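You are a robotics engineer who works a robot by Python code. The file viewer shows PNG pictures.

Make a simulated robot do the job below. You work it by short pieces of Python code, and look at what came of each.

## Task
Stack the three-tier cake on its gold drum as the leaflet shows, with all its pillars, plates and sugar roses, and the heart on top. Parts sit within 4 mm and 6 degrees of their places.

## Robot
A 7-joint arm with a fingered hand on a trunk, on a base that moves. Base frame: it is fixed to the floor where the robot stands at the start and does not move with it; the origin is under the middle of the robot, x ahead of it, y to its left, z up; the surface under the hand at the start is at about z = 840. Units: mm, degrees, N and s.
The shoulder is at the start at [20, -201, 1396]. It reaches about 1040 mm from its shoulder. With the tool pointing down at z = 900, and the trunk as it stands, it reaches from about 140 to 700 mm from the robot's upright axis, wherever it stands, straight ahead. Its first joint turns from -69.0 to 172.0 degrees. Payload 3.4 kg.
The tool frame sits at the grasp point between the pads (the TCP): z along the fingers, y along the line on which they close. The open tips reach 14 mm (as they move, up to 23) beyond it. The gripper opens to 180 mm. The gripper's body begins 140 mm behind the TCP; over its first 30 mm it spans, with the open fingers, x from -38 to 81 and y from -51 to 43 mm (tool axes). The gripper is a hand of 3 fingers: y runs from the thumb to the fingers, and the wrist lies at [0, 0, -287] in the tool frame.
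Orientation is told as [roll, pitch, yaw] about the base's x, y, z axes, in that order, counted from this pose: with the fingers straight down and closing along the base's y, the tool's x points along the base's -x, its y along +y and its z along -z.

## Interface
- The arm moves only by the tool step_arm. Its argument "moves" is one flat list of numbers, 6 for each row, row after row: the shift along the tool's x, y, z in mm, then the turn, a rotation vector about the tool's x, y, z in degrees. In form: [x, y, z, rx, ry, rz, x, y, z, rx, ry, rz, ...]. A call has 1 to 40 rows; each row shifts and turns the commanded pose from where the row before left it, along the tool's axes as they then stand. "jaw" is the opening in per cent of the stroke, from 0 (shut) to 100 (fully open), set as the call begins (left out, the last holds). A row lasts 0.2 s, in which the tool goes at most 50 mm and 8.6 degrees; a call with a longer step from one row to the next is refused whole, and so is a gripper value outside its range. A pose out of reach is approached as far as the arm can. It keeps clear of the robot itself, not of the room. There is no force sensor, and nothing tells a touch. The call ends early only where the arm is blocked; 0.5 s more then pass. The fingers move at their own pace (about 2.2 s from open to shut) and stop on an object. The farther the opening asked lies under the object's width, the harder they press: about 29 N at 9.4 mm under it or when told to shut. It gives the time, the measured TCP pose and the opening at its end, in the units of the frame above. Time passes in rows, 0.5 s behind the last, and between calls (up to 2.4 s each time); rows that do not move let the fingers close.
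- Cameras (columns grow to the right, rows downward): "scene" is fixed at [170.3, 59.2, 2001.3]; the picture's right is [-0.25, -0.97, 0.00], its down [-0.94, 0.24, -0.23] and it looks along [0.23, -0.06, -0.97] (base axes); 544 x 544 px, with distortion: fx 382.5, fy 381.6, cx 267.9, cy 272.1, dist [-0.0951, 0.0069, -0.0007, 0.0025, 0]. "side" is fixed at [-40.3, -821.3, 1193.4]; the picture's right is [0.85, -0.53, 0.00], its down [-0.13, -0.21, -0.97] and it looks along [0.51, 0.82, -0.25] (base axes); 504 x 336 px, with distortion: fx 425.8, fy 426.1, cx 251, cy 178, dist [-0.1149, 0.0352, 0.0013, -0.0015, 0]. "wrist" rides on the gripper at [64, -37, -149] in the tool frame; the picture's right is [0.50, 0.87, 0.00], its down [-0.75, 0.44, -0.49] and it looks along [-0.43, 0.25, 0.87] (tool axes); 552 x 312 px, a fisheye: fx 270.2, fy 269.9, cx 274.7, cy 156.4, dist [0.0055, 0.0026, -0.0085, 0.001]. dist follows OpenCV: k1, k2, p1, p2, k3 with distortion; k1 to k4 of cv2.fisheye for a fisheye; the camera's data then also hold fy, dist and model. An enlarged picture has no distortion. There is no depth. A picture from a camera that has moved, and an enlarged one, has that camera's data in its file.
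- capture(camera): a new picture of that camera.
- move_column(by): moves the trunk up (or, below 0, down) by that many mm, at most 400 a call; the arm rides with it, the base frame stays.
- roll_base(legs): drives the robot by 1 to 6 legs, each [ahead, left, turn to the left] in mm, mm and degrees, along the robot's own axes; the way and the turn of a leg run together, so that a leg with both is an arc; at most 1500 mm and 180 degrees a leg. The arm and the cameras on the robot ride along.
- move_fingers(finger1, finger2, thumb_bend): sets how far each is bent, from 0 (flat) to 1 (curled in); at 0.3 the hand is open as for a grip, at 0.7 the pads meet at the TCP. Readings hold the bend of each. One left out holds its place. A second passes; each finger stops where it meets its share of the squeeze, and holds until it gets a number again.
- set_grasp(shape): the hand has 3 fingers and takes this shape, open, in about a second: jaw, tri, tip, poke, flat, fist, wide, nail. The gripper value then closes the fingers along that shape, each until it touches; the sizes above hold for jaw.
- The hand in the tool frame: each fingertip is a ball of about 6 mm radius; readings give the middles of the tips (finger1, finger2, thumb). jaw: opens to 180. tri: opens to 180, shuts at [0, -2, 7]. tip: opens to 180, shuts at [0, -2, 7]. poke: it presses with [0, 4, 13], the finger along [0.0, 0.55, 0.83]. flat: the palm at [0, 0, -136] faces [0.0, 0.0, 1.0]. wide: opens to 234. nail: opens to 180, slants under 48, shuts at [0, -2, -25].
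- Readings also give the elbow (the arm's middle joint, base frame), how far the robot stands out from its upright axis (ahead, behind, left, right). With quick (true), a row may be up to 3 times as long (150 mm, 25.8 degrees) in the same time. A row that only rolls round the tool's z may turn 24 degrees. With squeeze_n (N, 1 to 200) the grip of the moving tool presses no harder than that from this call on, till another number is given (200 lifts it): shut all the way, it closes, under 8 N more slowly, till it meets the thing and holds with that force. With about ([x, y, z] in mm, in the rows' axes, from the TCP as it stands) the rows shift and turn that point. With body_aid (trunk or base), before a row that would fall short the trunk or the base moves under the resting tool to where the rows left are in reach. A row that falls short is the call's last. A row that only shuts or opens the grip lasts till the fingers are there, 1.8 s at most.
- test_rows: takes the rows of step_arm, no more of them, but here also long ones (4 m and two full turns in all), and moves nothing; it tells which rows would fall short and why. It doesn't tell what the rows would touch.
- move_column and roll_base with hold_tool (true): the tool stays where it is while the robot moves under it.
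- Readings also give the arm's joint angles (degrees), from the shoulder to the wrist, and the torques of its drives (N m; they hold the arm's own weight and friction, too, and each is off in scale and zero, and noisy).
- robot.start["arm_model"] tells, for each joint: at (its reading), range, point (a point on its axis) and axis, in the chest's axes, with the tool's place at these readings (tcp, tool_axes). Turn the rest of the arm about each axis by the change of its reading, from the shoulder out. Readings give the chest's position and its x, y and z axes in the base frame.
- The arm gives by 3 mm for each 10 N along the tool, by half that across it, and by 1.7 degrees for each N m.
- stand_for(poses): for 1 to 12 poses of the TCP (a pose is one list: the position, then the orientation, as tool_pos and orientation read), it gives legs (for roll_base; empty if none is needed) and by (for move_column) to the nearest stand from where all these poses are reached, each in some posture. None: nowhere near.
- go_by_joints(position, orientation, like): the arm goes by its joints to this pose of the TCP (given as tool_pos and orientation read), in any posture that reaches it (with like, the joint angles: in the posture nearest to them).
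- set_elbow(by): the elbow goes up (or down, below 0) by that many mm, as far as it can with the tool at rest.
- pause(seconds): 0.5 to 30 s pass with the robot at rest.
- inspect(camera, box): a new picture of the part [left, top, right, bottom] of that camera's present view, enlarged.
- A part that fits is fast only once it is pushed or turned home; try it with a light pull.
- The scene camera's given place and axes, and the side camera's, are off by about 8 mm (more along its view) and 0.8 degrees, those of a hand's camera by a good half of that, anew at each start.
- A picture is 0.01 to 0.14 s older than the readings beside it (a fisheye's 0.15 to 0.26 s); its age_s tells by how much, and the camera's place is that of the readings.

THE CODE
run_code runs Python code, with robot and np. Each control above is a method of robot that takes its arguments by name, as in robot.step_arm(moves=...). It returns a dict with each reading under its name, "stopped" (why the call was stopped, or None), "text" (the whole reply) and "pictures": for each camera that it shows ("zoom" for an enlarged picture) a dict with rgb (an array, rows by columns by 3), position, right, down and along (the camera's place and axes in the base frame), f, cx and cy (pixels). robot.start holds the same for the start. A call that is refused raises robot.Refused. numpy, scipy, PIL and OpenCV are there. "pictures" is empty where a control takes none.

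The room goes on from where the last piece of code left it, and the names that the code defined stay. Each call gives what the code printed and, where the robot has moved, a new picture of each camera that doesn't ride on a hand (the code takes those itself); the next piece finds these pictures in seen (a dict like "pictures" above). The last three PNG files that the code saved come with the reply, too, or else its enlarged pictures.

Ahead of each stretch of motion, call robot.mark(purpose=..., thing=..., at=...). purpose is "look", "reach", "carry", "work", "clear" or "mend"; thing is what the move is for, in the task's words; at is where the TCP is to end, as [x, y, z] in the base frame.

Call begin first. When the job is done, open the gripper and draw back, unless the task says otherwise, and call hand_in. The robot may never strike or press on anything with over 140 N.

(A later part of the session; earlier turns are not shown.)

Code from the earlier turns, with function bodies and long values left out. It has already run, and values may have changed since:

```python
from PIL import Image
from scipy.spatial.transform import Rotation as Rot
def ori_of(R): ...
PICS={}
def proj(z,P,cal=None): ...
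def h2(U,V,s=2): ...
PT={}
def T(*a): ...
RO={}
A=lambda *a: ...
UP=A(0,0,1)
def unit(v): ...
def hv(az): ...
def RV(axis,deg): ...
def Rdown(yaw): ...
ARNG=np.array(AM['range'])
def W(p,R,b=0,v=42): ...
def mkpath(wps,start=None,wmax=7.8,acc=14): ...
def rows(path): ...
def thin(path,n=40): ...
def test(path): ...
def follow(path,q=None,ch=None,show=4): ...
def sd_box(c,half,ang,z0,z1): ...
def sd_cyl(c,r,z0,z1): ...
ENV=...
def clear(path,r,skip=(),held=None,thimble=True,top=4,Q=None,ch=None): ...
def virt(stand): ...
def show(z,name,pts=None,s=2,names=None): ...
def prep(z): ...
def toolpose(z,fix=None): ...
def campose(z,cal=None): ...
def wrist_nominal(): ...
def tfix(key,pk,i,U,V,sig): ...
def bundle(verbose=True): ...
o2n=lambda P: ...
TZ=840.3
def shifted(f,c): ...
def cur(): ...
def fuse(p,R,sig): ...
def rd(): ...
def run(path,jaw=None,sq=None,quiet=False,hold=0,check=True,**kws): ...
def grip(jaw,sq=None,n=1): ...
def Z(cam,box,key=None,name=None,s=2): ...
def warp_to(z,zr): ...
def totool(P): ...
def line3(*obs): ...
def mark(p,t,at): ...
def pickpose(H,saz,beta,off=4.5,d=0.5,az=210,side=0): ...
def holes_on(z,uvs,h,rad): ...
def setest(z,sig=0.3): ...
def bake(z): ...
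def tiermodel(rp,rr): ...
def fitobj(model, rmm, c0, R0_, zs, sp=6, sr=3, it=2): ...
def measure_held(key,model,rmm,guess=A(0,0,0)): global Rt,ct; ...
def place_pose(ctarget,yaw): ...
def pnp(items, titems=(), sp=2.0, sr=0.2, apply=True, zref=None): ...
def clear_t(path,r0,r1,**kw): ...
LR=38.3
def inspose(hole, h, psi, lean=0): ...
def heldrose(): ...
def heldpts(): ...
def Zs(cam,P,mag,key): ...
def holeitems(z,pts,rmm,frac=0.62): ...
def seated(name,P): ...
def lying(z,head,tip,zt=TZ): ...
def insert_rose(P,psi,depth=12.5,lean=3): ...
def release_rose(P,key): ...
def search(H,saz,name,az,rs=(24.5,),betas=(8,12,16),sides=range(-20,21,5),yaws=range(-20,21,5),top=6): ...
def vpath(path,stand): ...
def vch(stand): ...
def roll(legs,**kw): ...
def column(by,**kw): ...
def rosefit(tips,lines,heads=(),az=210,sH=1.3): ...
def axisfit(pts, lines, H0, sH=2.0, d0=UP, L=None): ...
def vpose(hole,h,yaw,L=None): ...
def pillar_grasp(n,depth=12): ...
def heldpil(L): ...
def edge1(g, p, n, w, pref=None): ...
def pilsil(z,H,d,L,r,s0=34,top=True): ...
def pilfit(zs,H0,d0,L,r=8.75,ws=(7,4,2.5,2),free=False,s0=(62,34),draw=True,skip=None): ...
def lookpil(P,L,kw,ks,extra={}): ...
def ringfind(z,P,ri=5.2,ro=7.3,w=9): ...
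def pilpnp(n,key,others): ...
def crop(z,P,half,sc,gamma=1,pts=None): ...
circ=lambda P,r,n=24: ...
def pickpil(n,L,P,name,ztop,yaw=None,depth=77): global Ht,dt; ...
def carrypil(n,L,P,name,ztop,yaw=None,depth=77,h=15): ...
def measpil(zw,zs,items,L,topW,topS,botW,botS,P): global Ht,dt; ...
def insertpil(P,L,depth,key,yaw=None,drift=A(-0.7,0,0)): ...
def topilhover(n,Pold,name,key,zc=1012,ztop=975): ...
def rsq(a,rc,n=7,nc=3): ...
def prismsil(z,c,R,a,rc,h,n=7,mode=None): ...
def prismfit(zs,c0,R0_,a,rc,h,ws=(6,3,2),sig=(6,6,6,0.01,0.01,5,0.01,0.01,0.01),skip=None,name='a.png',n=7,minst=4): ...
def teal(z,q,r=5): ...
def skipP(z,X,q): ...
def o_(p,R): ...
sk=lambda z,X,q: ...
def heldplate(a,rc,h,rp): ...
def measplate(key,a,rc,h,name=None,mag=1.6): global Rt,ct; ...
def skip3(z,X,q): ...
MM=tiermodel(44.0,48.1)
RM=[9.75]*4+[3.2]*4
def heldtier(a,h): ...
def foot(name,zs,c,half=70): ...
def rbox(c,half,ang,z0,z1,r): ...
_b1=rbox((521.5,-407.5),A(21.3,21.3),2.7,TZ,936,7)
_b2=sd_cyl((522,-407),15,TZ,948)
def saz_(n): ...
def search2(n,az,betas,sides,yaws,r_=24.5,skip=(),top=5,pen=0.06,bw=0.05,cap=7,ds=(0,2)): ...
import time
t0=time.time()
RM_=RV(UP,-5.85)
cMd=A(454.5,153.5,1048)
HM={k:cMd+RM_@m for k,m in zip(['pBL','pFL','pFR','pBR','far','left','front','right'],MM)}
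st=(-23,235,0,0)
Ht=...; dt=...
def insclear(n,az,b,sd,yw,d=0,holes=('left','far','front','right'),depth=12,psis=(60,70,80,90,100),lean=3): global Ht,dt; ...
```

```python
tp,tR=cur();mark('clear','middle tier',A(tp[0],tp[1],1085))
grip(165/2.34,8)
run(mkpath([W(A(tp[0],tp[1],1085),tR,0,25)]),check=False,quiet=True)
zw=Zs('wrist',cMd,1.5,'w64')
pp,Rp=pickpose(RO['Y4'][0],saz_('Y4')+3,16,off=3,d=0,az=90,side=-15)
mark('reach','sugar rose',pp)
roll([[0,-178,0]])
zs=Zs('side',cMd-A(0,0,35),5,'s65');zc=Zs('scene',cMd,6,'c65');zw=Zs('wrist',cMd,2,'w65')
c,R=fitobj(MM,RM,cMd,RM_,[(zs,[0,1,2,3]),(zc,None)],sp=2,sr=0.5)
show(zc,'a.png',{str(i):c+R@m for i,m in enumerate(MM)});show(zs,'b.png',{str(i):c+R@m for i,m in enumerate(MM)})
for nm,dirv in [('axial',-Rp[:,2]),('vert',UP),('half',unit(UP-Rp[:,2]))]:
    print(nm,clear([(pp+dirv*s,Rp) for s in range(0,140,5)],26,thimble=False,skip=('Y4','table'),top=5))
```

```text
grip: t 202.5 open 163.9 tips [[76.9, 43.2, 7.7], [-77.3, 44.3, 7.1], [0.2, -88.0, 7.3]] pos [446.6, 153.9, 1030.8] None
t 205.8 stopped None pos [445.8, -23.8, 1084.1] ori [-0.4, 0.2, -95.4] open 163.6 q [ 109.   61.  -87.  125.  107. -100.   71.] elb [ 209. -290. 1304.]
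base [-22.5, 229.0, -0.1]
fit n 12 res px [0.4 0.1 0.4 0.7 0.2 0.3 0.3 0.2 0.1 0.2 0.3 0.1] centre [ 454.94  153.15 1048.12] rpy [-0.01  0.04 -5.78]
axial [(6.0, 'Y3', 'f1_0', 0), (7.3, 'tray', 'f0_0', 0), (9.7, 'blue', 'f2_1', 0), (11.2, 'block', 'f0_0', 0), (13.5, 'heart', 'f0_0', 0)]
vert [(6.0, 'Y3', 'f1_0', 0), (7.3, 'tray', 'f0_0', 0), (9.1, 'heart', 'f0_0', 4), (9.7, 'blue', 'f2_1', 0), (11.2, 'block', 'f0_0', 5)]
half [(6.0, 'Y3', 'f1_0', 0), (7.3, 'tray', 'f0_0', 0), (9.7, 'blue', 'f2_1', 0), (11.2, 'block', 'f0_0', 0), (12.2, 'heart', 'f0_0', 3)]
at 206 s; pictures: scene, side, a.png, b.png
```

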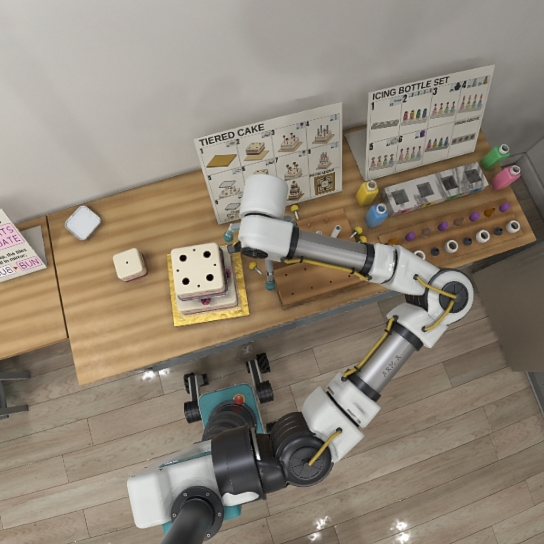

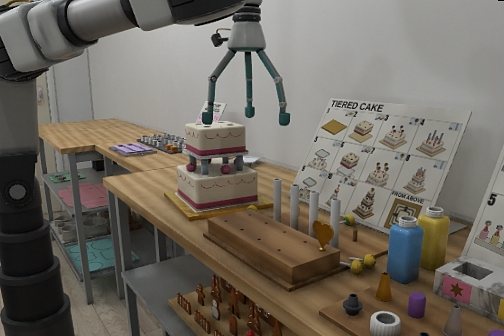

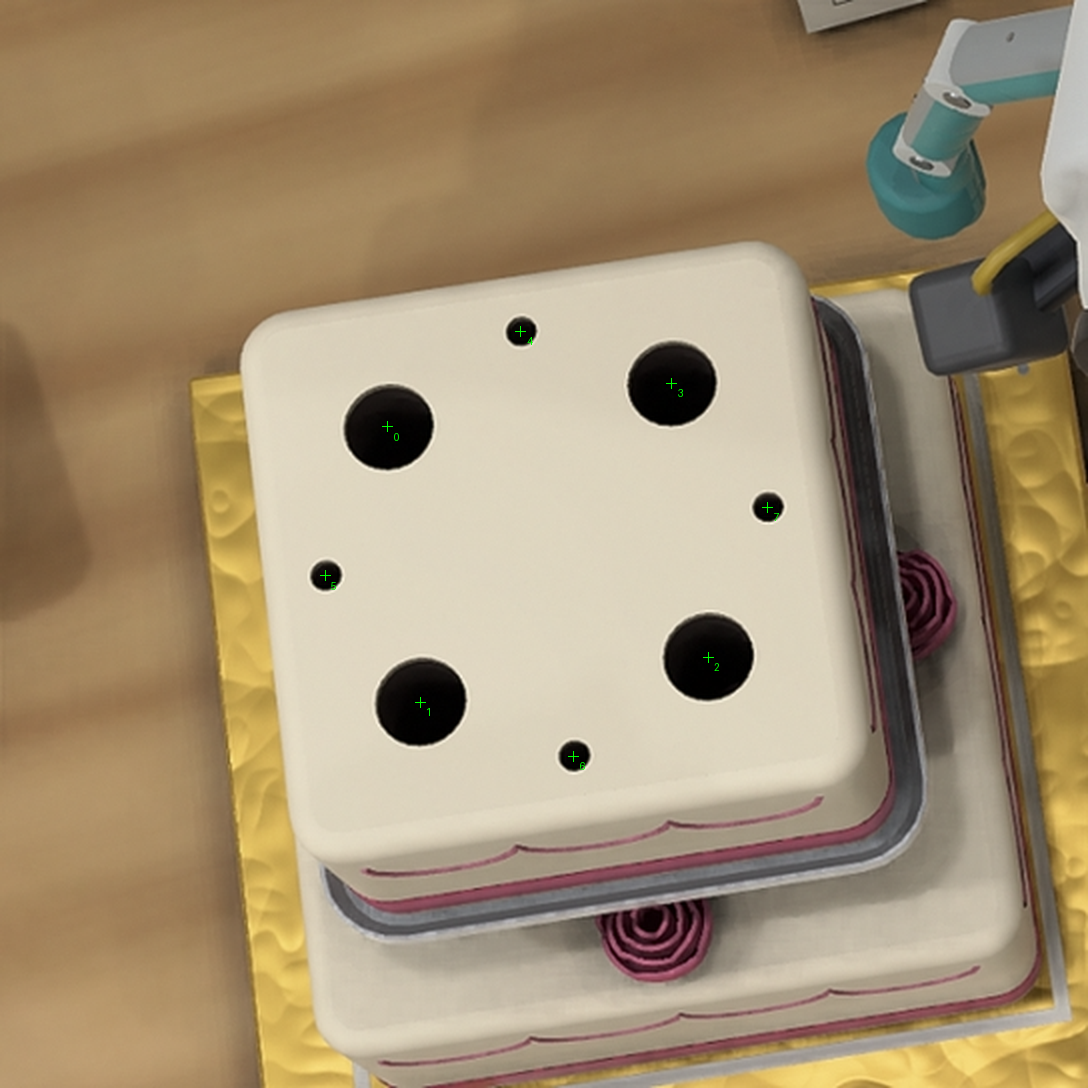

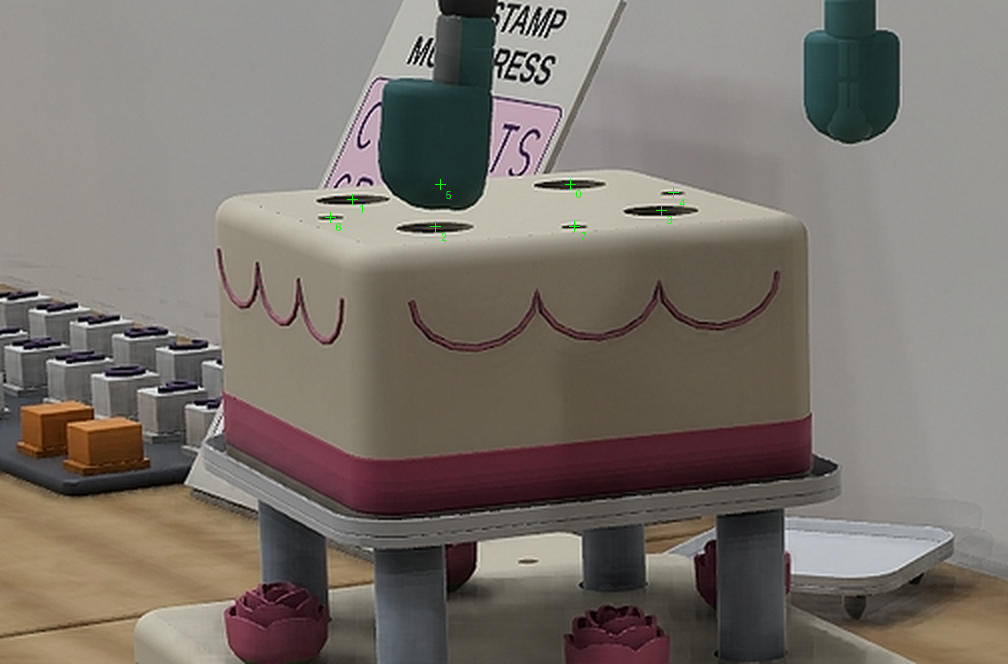

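```python
cMd=A(454.9,153.15,1048.1);aMd=-5.78;RM_=RV(UP,aMd)
HM={k:cMd+RM_@m for k,m in zip(['pBL','pFL','pFR','pBR','far','left','front','right'],MM)}
ENV['mid']=rbox(cMd,A(62,62),aMd,985,1048.1,5)
dv=unit(UP-Rp[:,2]);hov=pp+dv*55
pa=mkpath([W(pp+dv*150,Rp,45,42),W(hov,Rp,0,25)])
print(len(pa),clear_t(pa,88,26,thimble=False),test(pa));Q=follow(pa,show=6)
```

```text
22 [(13.8, 'blue', 'f2_1', 21), (17.7, 'heart', 'f0_0', 21), (31.2, 'block', 'f0_0', 21), (37.5, 'Y4', 'f2_0', 21), (43.9, 'mid', 'f0_0', 0)] every row is in reach
0 [ 446.  -24. 1085.] [ 109.   63.  -88.  125.  107. -100.   69.] elb [ 206. -294. 1304.] 
6 [ 449. -131. 1062.] [107.  79. -90. 126.  99. -94.  17.] elb [ 109. -339. 1271.] 
12 [ 452. -263. 1033.] [104.  90. -90. 110. 102. -87. -54.] elb [  38. -352. 1249.] 
18 [ 457. -372.  972.] [  97.   85.  -93.   81.  111.  -86. -119.] elb [  73. -348. 1247.] 
21 [ 461. -362.  915.] [  91.   84.  -95.   81.  112.  -79. -120.] elb [  78. -347. 1240.]
at 206 s; pictures: scene, side
```

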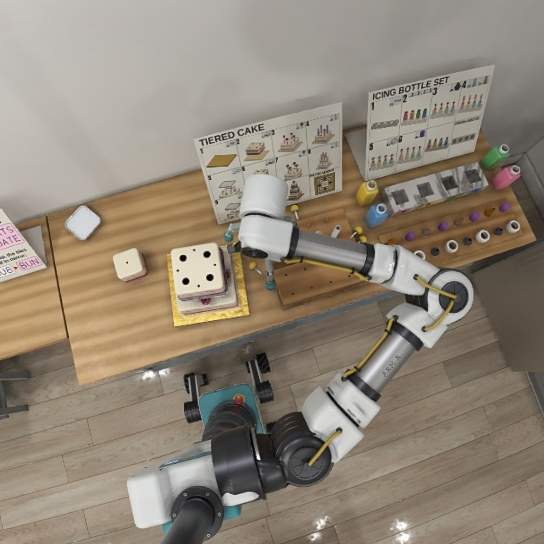

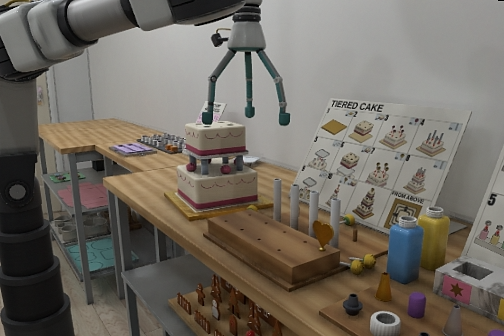

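```python
def dry(n,az,b,sd,yw,d,hole,psis=(70,80,90),via=None):
    global Ht,dt
    pp,Rp=pickpose(RO[n][0],saz_(n)+yw,b,off=3*max(0,1-abs(yw)/45),d=0,az=az,side=sd);pp=pp+UP*d
    Ht=Rp.T@(RO[n][0]-pp);dt=Rp.T@RO[n][1]
    for psi in psis:
        p1,R1=inspose(HM[hole],7,psi,3)
        w=[W(pp+UP*150,Rp),W(pp,Rp),W(pp+UP*130,Rp,60),W(p1+A(0,-120,35),R1,60),W(p1,R1)]
        pa=mkpath(w);Q=np.array(follow(pa,show=0));k=int(np.argmin([np.linalg.norm(p-pp) for p,R in pa]))
        print(az,psi,'rows',k,len(pa)-k,'pick',np.round(Q[k]),'end',np.round(Q[-1]),'marg',np.round(np.minimum(Q-ARNG[:,0],ARNG[:,1]-Q).min(0)),'turn',np.degrees(Rot.from_matrix(Rp.T@R1).magnitude()).round(),robot.test_rows(moves=rows(thin(pa)))['text'].split('\n')[0][:110])
dry('Y4',90,16,-15,3,0,'left');dry('Y4',210,16,-15,3,0,'left')
```

```text
90 70 rows 20 26 pick [  88.   83.  -97.   81.  113.  -73. -121.] end [  31.   67.  -30.  141.   93.  -37. -172.] marg [ 0. 29.  0.  3. 26. 15.  0.] turn 143.0 would fall short: row 32, 33, 34, 35, 36, 37, 38, 39, 40 (row 32: joint 1, 7 at its end (1 is at the shoulder)
90 80 rows 20 27 pick [  89.   83.  -97.   81.  113.  -74. -121.] end [  23.   41.   -6.  133.   99.  -72. -172.] marg [ 0. 24.  0. 11.  0. 15.  0.] turn 150.0 would fall short: row 31, 32, 33, 34, 35, 36, 37, 38, 39, 40 (row 31: joint 1, 7 at its end (1 is at the shoul
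90 90 rows 20 27 pick [  87.   83.  -97.   81.  113.  -72. -122.] end [  29.   10.   10.  124.   94. -110. -172.] marg [ 0. 32.  0. 18.  2.  0.  0.] turn 157.0 would fall short: row 30, 31, 32, 33, 34, 35, 36, 37, 38, 39, 40 (row 30: joint 1, 3, 7 at its end (1 is at th
210 70 rows 21 25 pick [  92.   83. -101.   81.  113.  -73.  119.] end [ 107.   76. -111.  141.  110.  -14.   33.] marg [60. 43. 36.  3. 25. 15. 46.] turn 143.0 every row is in reach
210 80 rows 21 26 pick [  92.   83. -102.   81.  114.  -73.  119.] end [ 99.  72. -98. 129. 142. -29.   1.] marg [60. 45. 45. 15. 12. 15. 46.] turn 150.0 every row is in reach
210 90 rows 21 27 pick [  92.   83. -102.   81.  114.  -72.  119.] end [ 92.  68. -89. 119. 150. -43.  -9.] marg [60. 47. 45. 19.  7. 15. 46.] turn 157.0 every row is in reach
at 206 s; pictures: scene, side
```

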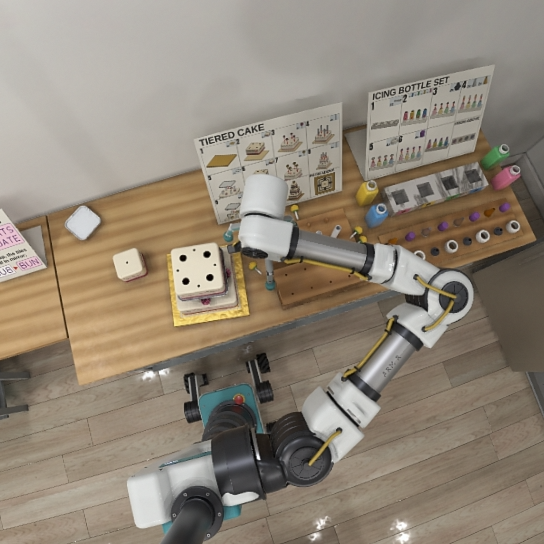

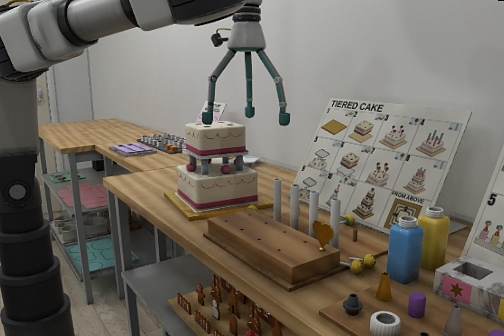

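```python
pp,Rp=pickpose(RO['Y4'][0],saz_('Y4')+3,16,off=3,d=0,az=210,side=-15)
dv=unit(UP-Rp[:,2]);hov=pp+dv*55
pa=mkpath([W(pp+dv*150,Rp,45,42),W(hov,Rp,0,25)])
cl=clear_t(pa,88,26,thimble=False);print(len(pa),cl)
if cl[0][0]>9:
    run(pa,jaw=40/2.34)
    zw=Zs('wrist',RO['Y4'][0]+A(0,25,0),1.7,'w66')
    show(zw,'a.png',{'Y4':RO['Y4'][0],'Y3':RO['Y3'][0],'t4':RO['Y4'][0]+LR*RO['Y4'][1],**{k:PT[k] for k in ['hb3','hf3','hb2','hf2','W3','blkBR','blkFR']}})
```

```text
22 [(13.8, 'blue', 'f0_1', 21), (17.7, 'heart', 'f1_0', 21), (31.2, 'block', 'f1_0', 21), (37.5, 'Y4', 'f0_0', 21), (43.9, 'mid', 'f0_0', 0)]
t 210.7 stopped None pos [462.0, -360.3, 913.4] ori [-21.1, -5.8, 145.0] open 38.9 q [ 89.  85. -92.  83. 111. -78. 121.] elb [  72. -347. 1244.]
  read-plan [ 1.45  1.48 -1.78] rot [ 0.04 -0.04  0.2 ] tips [[22.7, 13.0, 6.9], [-23.3, 13.3, 7.0], [0.3, -27.0, 7.6]]
at 211 s; pictures: scene, side, a.png
```

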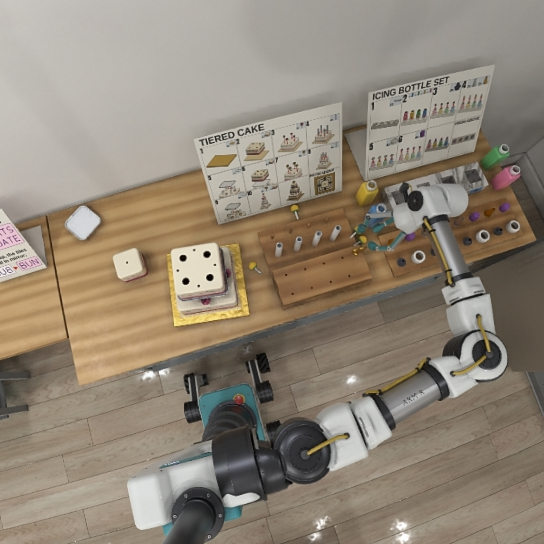

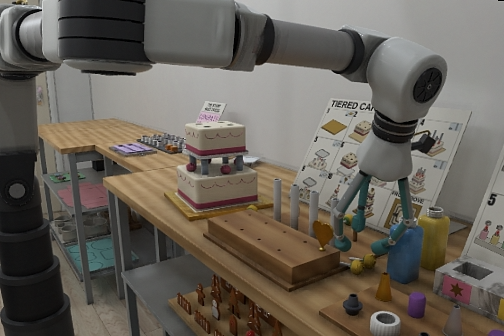

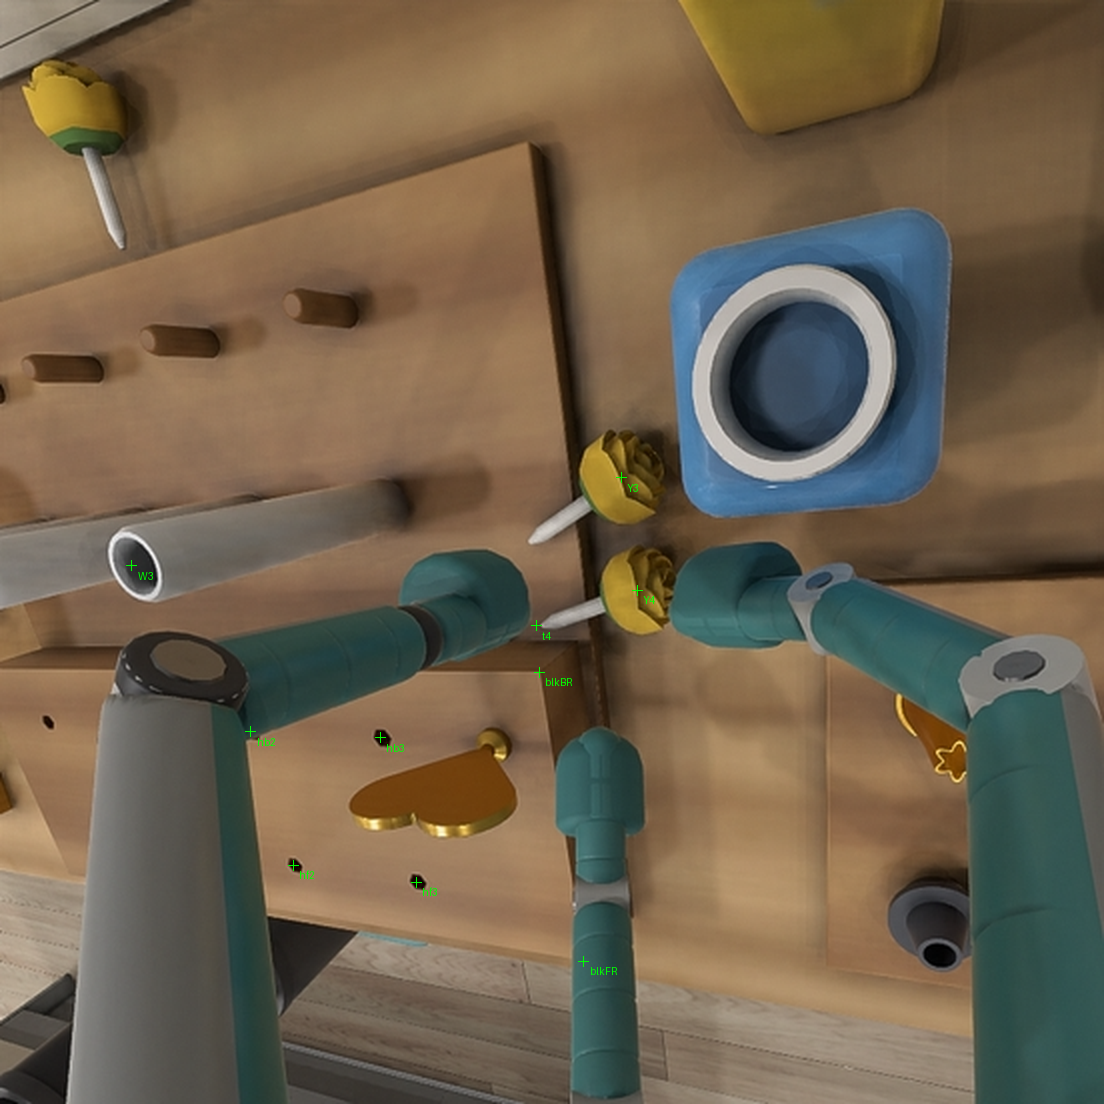

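```python
items=holeitems(zw,[PT[k] for k in ['hb3','hf3','hf2','hb0']],3.5)+[(zw,PT['trayBR'],*h2(528,142)),(zw,A(482.4,-316.6,849.3),*h2(531,541)),(zw,A(584.67,-174.14,852),*h2(123,247))]
u,v,s=ringfind(zw,PT['W3']);items.append((zw,PT['W3'],u,v))
pnp(items)
Zs('wrist',A(422,-308,905),6,'wH2')
def graspRose(pp,dv,Rp,n,key,jaw0=None):
    run(mkpath([W(pp+dv*28,Rp,6,14),W(pp,Rp,0,9)]),check=False)
    grip(0,8)
    tp,tR=cur();zw=Zs('wrist',RO[n][0]+RO[n][1]*12,4,'w'+key);zs=Zs('side',RO[n][0]+RO[n][1]*10,6,'s'+key)
    pts={'H':RO[n][0],'tip':RO[n][0]+LR*RO[n][1]};show(zw,'a.png',pts);show(zs,'b.png',pts);return zw,zs
print(clear([(pp+dv*s,Rp) for s in range(0,55,5)],26.5,thimble=False,skip=('Y4',),top=5))
zw,zs=graspRose(pp,dv,Rp,'Y4','67')
```

```text
pnp fix [ 0.29 -0.21  0.64  0.08 -0.03 -0.01] res px [0.3 0.3 0.1 0.3 0.5 2.  0.6 0.2] pose [ 461.88 -361.44  915.02]
[(0.7, 'table', 'f0_0', 0), (5.9, 'Y3', 'f2_0', 0), (7.2, 'tray', 'f1_0', 0), (9.6, 'blue', 'f0_1', 0), (11.1, 'block', 'f1_0', 0)]
t 212.3 stopped None pos [464.0, -351.2, 860.7] ori [-20.8, -5.9, 144.6] open 38.9 q [ 84.  83. -94.  83. 112. -71. 120.] elb [  84. -349. 1233.]
  read-plan [-0.19  0.84 -0.48] rot [-0.15  0.22 -0.17] tips [[22.7, 13.0, 6.9], [-23.3, 13.3, 7.0], [0.3, -27.0, 7.6]]
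grip: t 213.8 open 19.5 tips [[14.7, 9.3, 6.8], [-14.4, 8.7, 6.8], [0.5, -15.4, 8.2]] pos [464.1, -350.9, 860.8] None
at 214 s; pictures: scene, side, a.png, b.png
```

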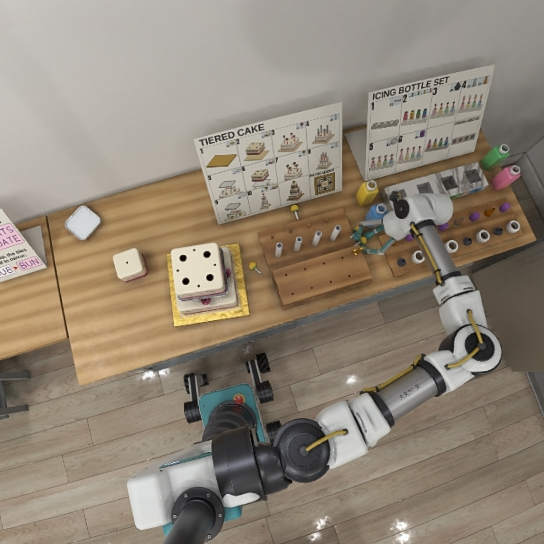

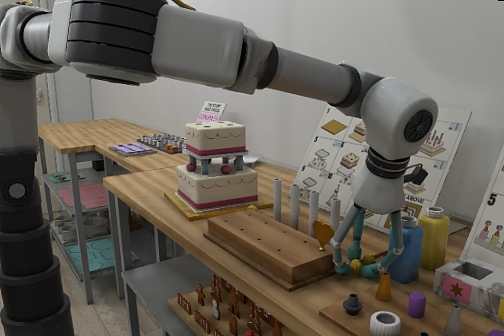

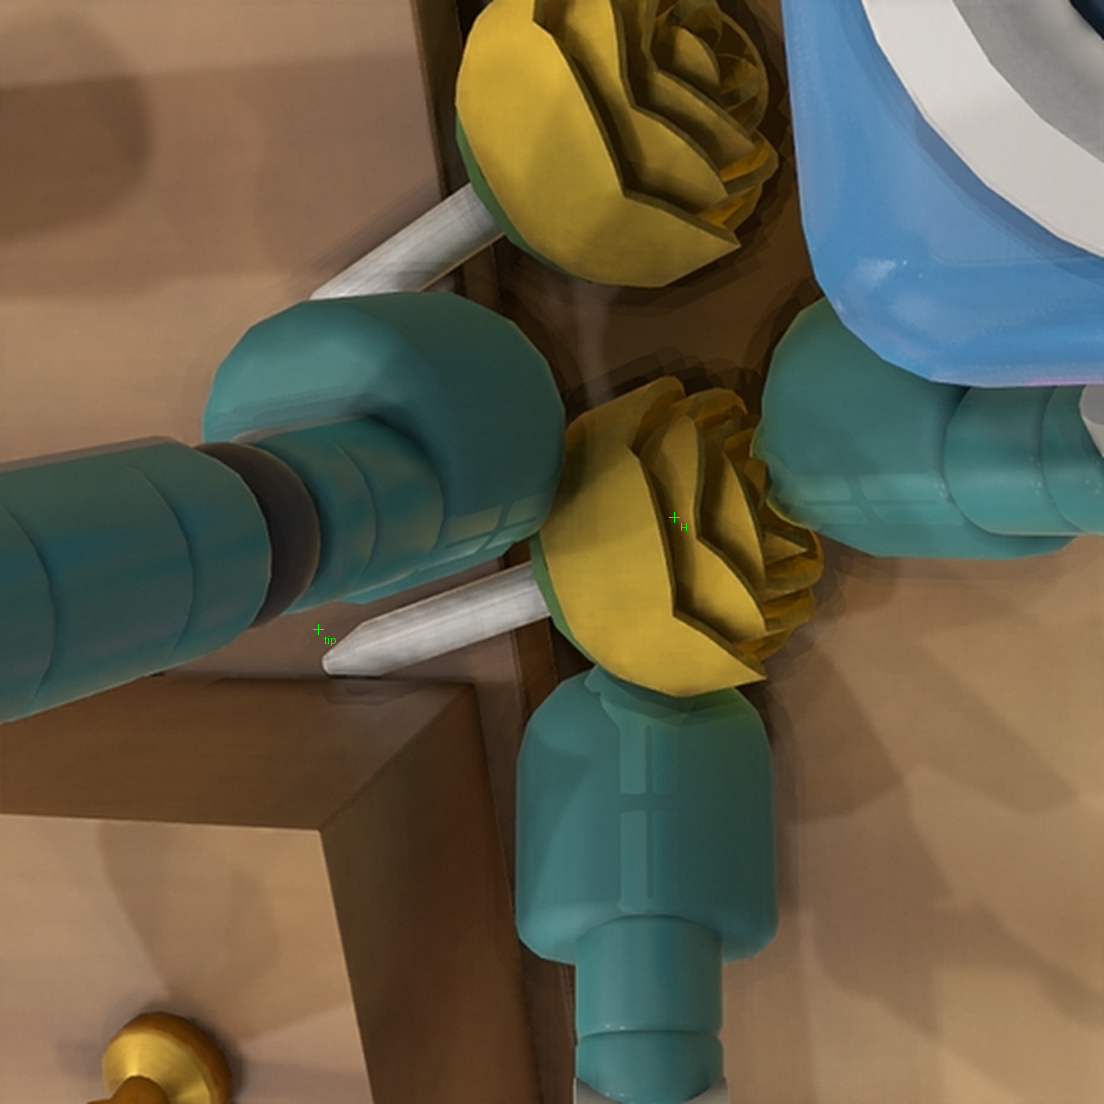

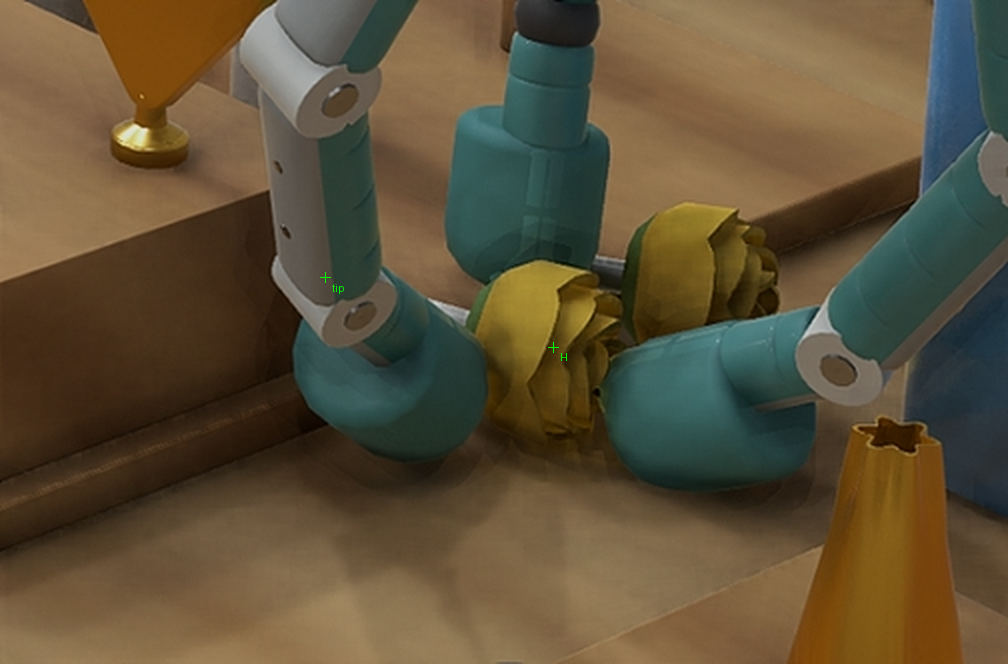

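```python
Ht,dt=rosefit([(zw,325,662)],[(zw,540,589),(zs,462,317)],[(zw,675,535),(zs,550,352)],az=210)
ENV.pop('Y4')
def carryrose(hole,psi,lift=135,via=A(0,-120,35),h=7,go=True,liftv=None,lean=3):
    tp,tR=cur();p1,R1=inspose(HM[hole],h,psi,lean)
    lv=UP if liftv is None else liftv
    Rv=tR@Rot.from_rotvec(Rot.from_matrix(tR.T@R1).as_rotvec()*0.9).as_matrix()
    pa=mkpath([W(tp+lv*35,tR,10,20),W(tp+lv*lift,tR,55,42),W(p1+via,Rv,60,42),W(p1+A(0,0,18),R1,14,30),W(p1,R1,0,10)])
    Q=np.array(follow(pa,show=0));cl=clear(pa[2:],17,held=heldrose(),thimble=False,Q=Q[2:],top=5)
    print(len(pa),cl,'marg',np.round(np.minimum(Q-ARNG[:,0],ARNG[:,1]-Q).min(0)),'end',np.round(Q[-1]))
    return pa,cl
def gorose(pa,hole,psi,key):
    mark('carry','sugar rose',inspose(HM[hole],-13,psi,3)[0])
    r=run(pa,hold=1)
    if r is None: return None,None
    return lookrose(hole,key)
def lookrose(hole,key):
    P=HM[hole];zw=Zs('wrist',P+A(0,-25,5),2.6,'w'+key);zs=Zs('side',P+A(0,0,20),6,'s'+key)
    pts={**heldpts(),**HM};show(zw,'a.png',pts);show(zs,'b.png',pts);return zw,zs
pa,cl=carryrose('left',80,liftv=unit(A(0.02,-0.03,1)))
print(clear(pa[:3],17,held=heldrose(),thimble=False,top=5,skip=('table','tray')))
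if cl[0][0]>4: zw,zs=gorose(pa,'left',80,'68')
```

```text
head [2.06 2.4  5.38] az 211.5 pitch 15.9 tip [-29.36 -16.81  15.9 ] res [-0.   0.2  0.5  0.7 -0.  -1.   0.4 -0.4 -0.   0.9 -0.5]
28 [(6.7, 'mid', 'held', 25), (7.9, 'block', 'held', 0), (12.1, 'blue', 'f0_1', 0), (12.5, 'heart', 'f1_0', 0), (24.0, 'Y3', 'held', 0)] marg [70. 46. 53. 15. 20. 31. 48.] end [ 90.  72. -89. 129. 139. -29.   4.]
[(1.8, 'block', 'held', 0), (9.6, 'Y3', 'held', 0), (11.8, 'heart', 'f1_0', 1), (12.1, 'blue', 'f0_1', 2), (20.3, 'tray2', 'f0_1', 0)]
t 219.9 stopped None pos [458.6, 197.9, 1093.5] ori [56.9, 53.9, -38.2] open 19.7 q [ 95.  72. -95. 130. 139. -27.   5.] elb [ 159. -326. 1252.]
  read-plan [0.52 0.72 1.25] rot [ 0.17  0.   -0.43] tips [[14.7, 9.3, 6.8], [-14.1, 9.2, 7.1], [-0.2, -13.2, 6.6]]
at 220 s; pictures: scene, side, a.png, b.png
```

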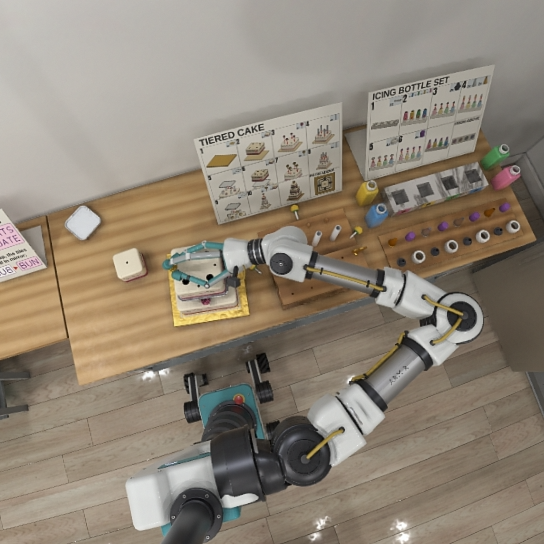

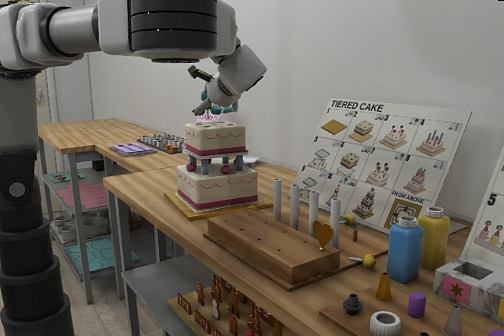

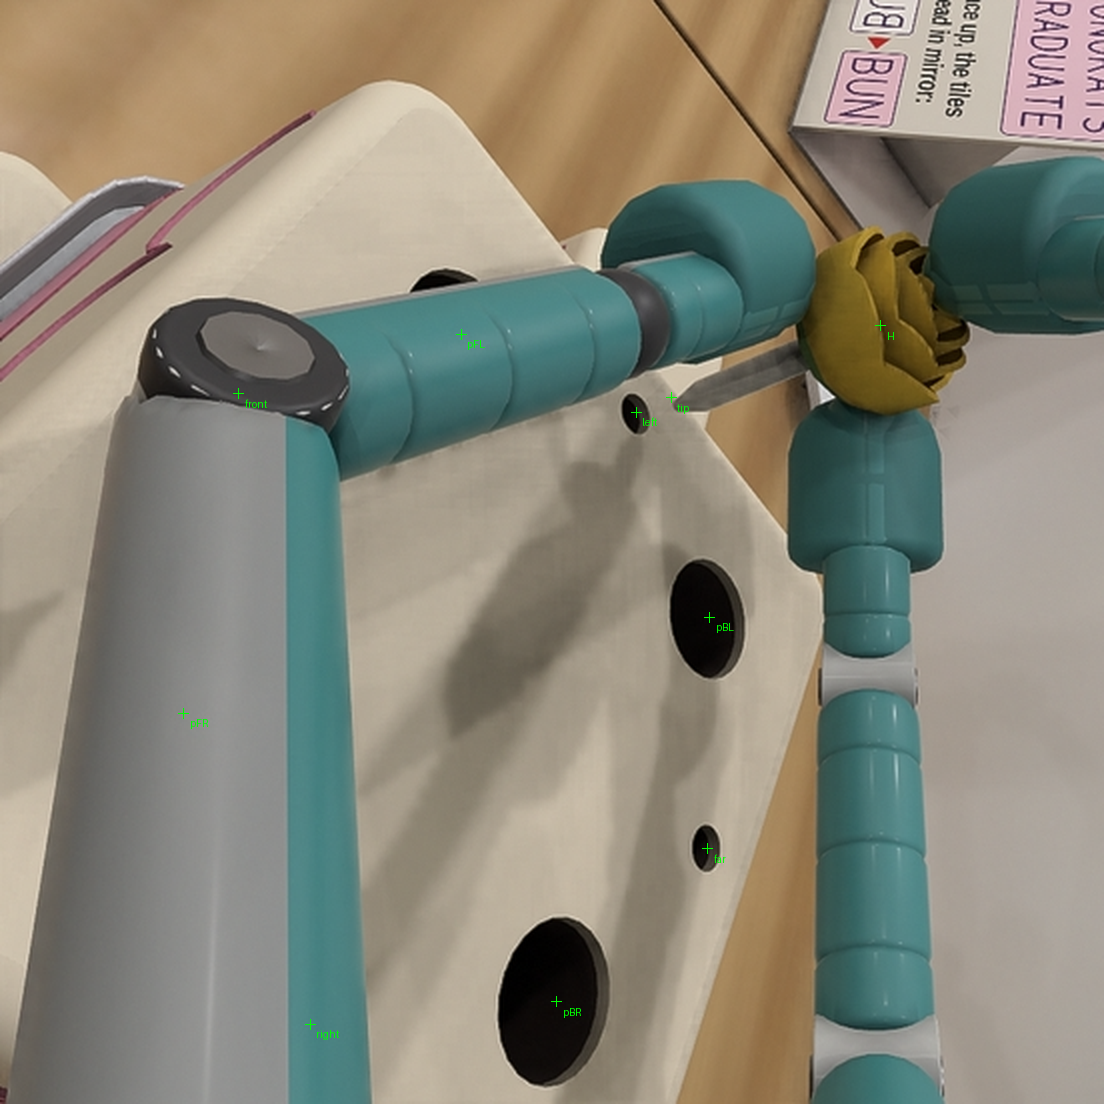

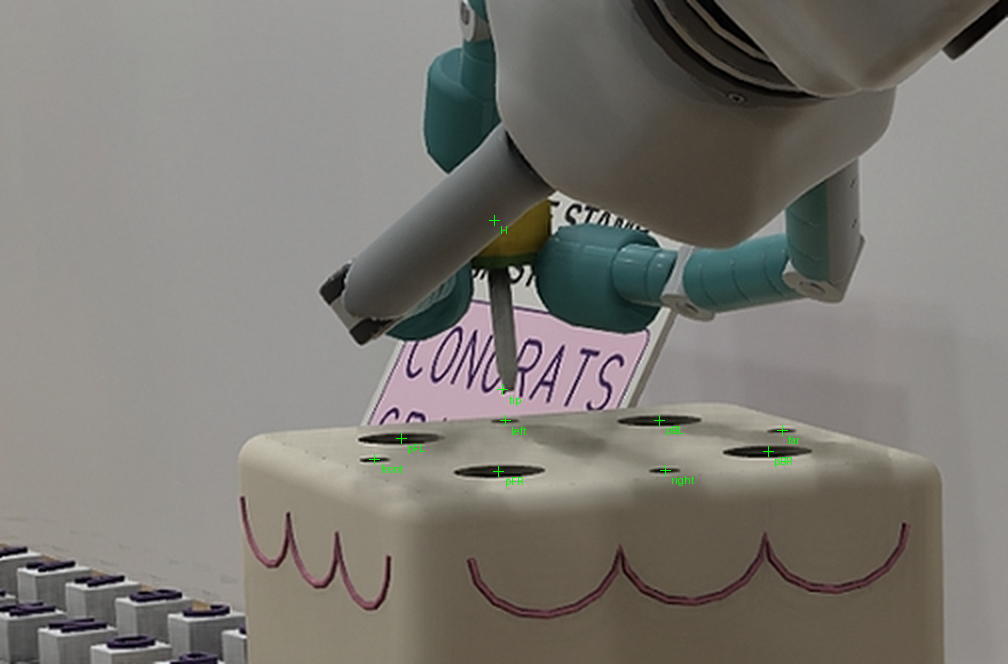

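```python
def holecentres(z,keys):
    # rims of the holes: the dark blob is biased by the lit wall, so use a wide threshold
    return sum([holeitems(z,[HM[k]],9.75 if k[0]=='p' else 3.2,frac=0.72) for k in keys],[])
def zoomtip(hole,key,keys,zs):
    zw=PICS['w'+key];pnp(holecentres(zw,keys));zs['pose']=cur();P=HM[hole]
    z=Zs('wrist',P+A(0,0,16),6,'w'+key+'z');pts={**heldpts(),'hole':P};show(z,'a.png',pts)
    c=proj(zs,P+A(0,0,18));im=Image.fromarray(zs['rgb']).resize((2016*1,1344*1),Image.LANCZOS) if False else None
    x0,y0=int(round(c[0]))-60,int(round(c[1]))-60;im=Image.fromarray(zs['rgb'][y0:y0+120,x0:x0+120]).resize((960,960),Image.BICUBIC);im.save('b.png')
    zs['crop']=(x0,y0);print('side crop origin',x0,y0,'hole at',(proj(zs,P)-[x0,y0]+.5)*8-.5);return z
def sc8(zs,U,V):
    x0,y0=zs['crop'];u,v=h2(U,V,8);return ((u+x0+.5)*2-.5,(v+y0+.5)*2-.5)
zz=zoomtip('left','68',['left','pBL','far','pBR'],zs)
```

```text
pnp fix [-0.97 -1.02  1.35  0.27 -0.15 -0.25] res px [0.4 2.4 1.  6. ] pose [ 457.13  197.06 1093.54]
side crop origin 191 111 hole at [494.74 796.53]
at 220 s; pictures: a.png, b.png
```

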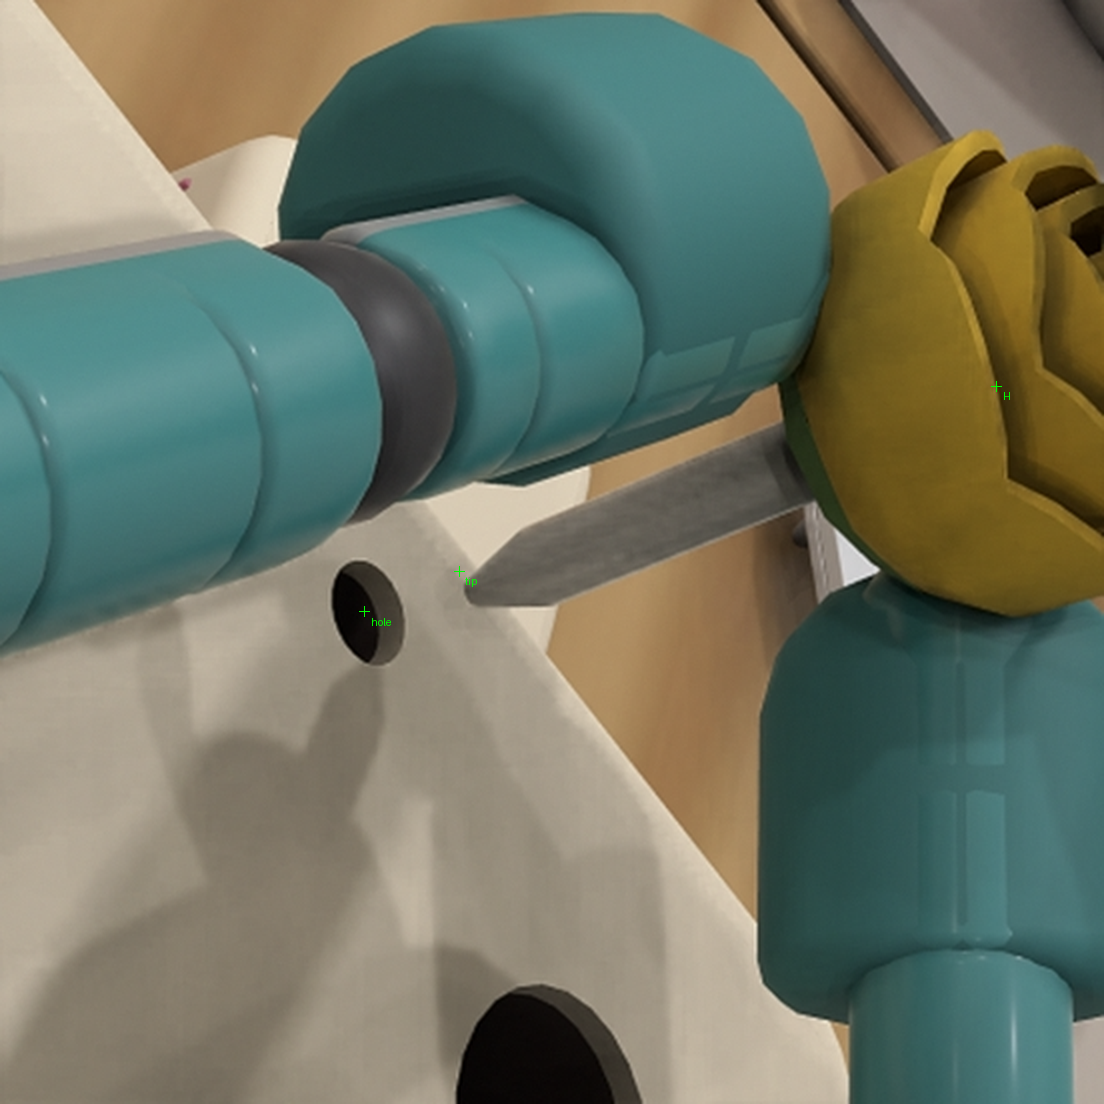

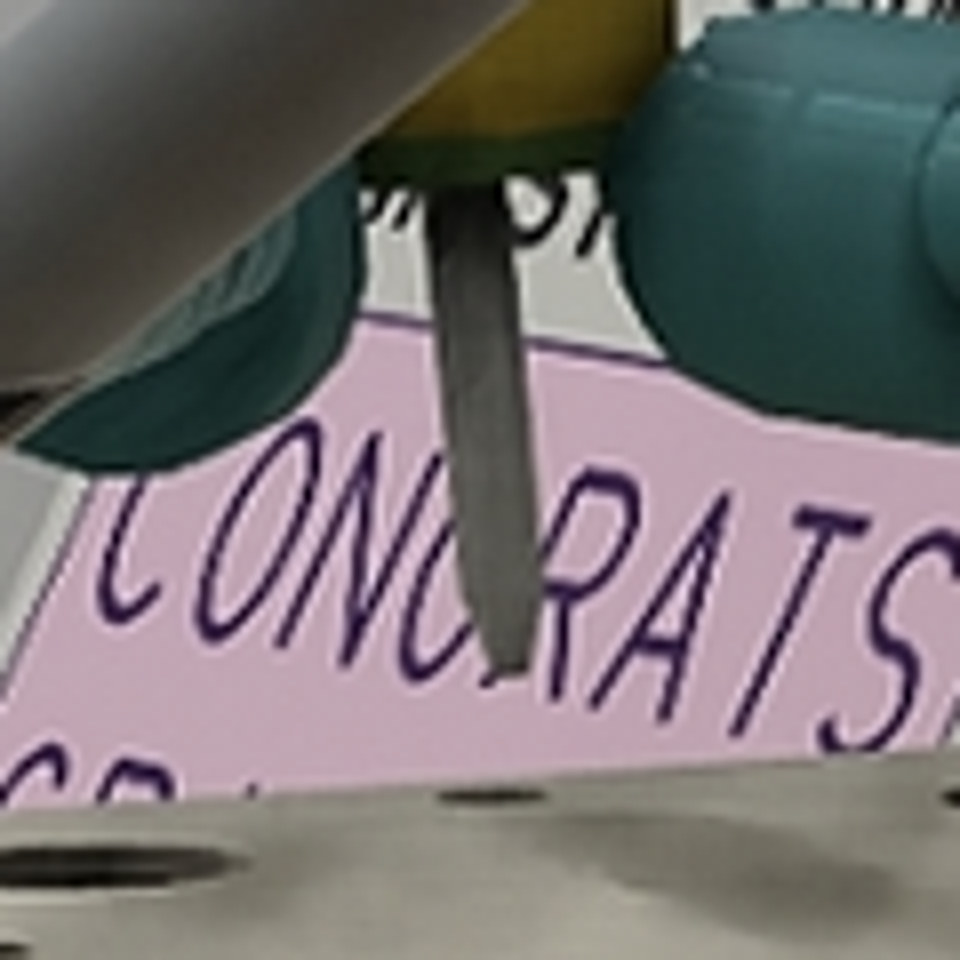

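```python
zw=PICS['w68']
pnp([(zw,HM['pBL'],*h2(707.5,619)),(zw,HM['far'],*h2(706,848)),(zw,HM['pBR'],*h2(553.5,1002)),(zz,HM['left'],*h2(368,613))],sp=3,sr=0.3);zs['pose']=cur()
Ht,dt=rosefit([(zz,472,591),(zs,*sc8(zs,510,675))],[(zz,790,462),(zs,*sc8(zs,468,215))],[(zz,997,385)],az=210)
P=HM['left'];print('tip-hole',heldpts()['tip']-P,'dir',cur()[1]@dt,'direct',T(('w68z',472,591),('s68',*sc8(zs,510,675)))[0]-T(('w68z',368,613),('s68',*sc8(zs,493,797)))[0])
print(clear([inspose(P,-13,80,3)],26,thimble=False,top=2))
```

```text
pnp fix [ 0.33  0.91 -0.71 -0.4  -0.04  0.28] res px [0.4 0.6 0.6 0.2] pose [ 457.46  197.97 1092.83]
head [1.7  2.3  6.56] az 208.6 pitch 15.4 tip [-30.71 -15.39  16.73] res [ 0.  -0.  -0.3 -0.4 -0.7 -0.5 -0.3  0.8 -0.3  0.8  0.4]
tip-hole [1.56 1.04 6.94] dir [ 0.04 -0.07 -1.  ] direct [1.86 1.28 6.67]
[(-0.8, 'mid', 'f1_1', 0), (65.3, 'plate1', 'f1_1', 0)]
at 220 s; pictures: none, as the robot has not moved
```

```python
def insrel(hole,psi,key,depth=12.5,lean=3):
    P=HM[hole];insert_rose(P,psi,depth,lean)
    zw=Zs('wrist',P+A(0,0,12),6,'w'+key+'i');zs=Zs('side',P+A(0,0,20),6,'s'+key+'i')
    pts={**heldpts(),'hole':P};show(zw,'a.png',pts);show(zs,'b.png',pts)
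insrel('left',80,'69')
```

```text
clear [(3.2, 'mid', 'f1_1', 0), (69.3, 'plate1', 'f1_1', 0)] turn 3.009848488582675
t 221.8 stopped None pos [456.9, 194.4, 1072.7] ori [54.7, 56.4, -40.0] open 19.7 q [ 93.  71. -96. 128. 142. -27.   2.] elb [ 160. -326. 1247.]
  read-plan [-0.73 -1.56 -0.75] rot [-0.22  0.18  0.48] tips [[14.7, 9.3, 6.8], [-14.1, 9.2, 7.1], [-0.2, -13.2, 6.6]]
at 222 s; pictures: scene, side, a.png, b.png
```

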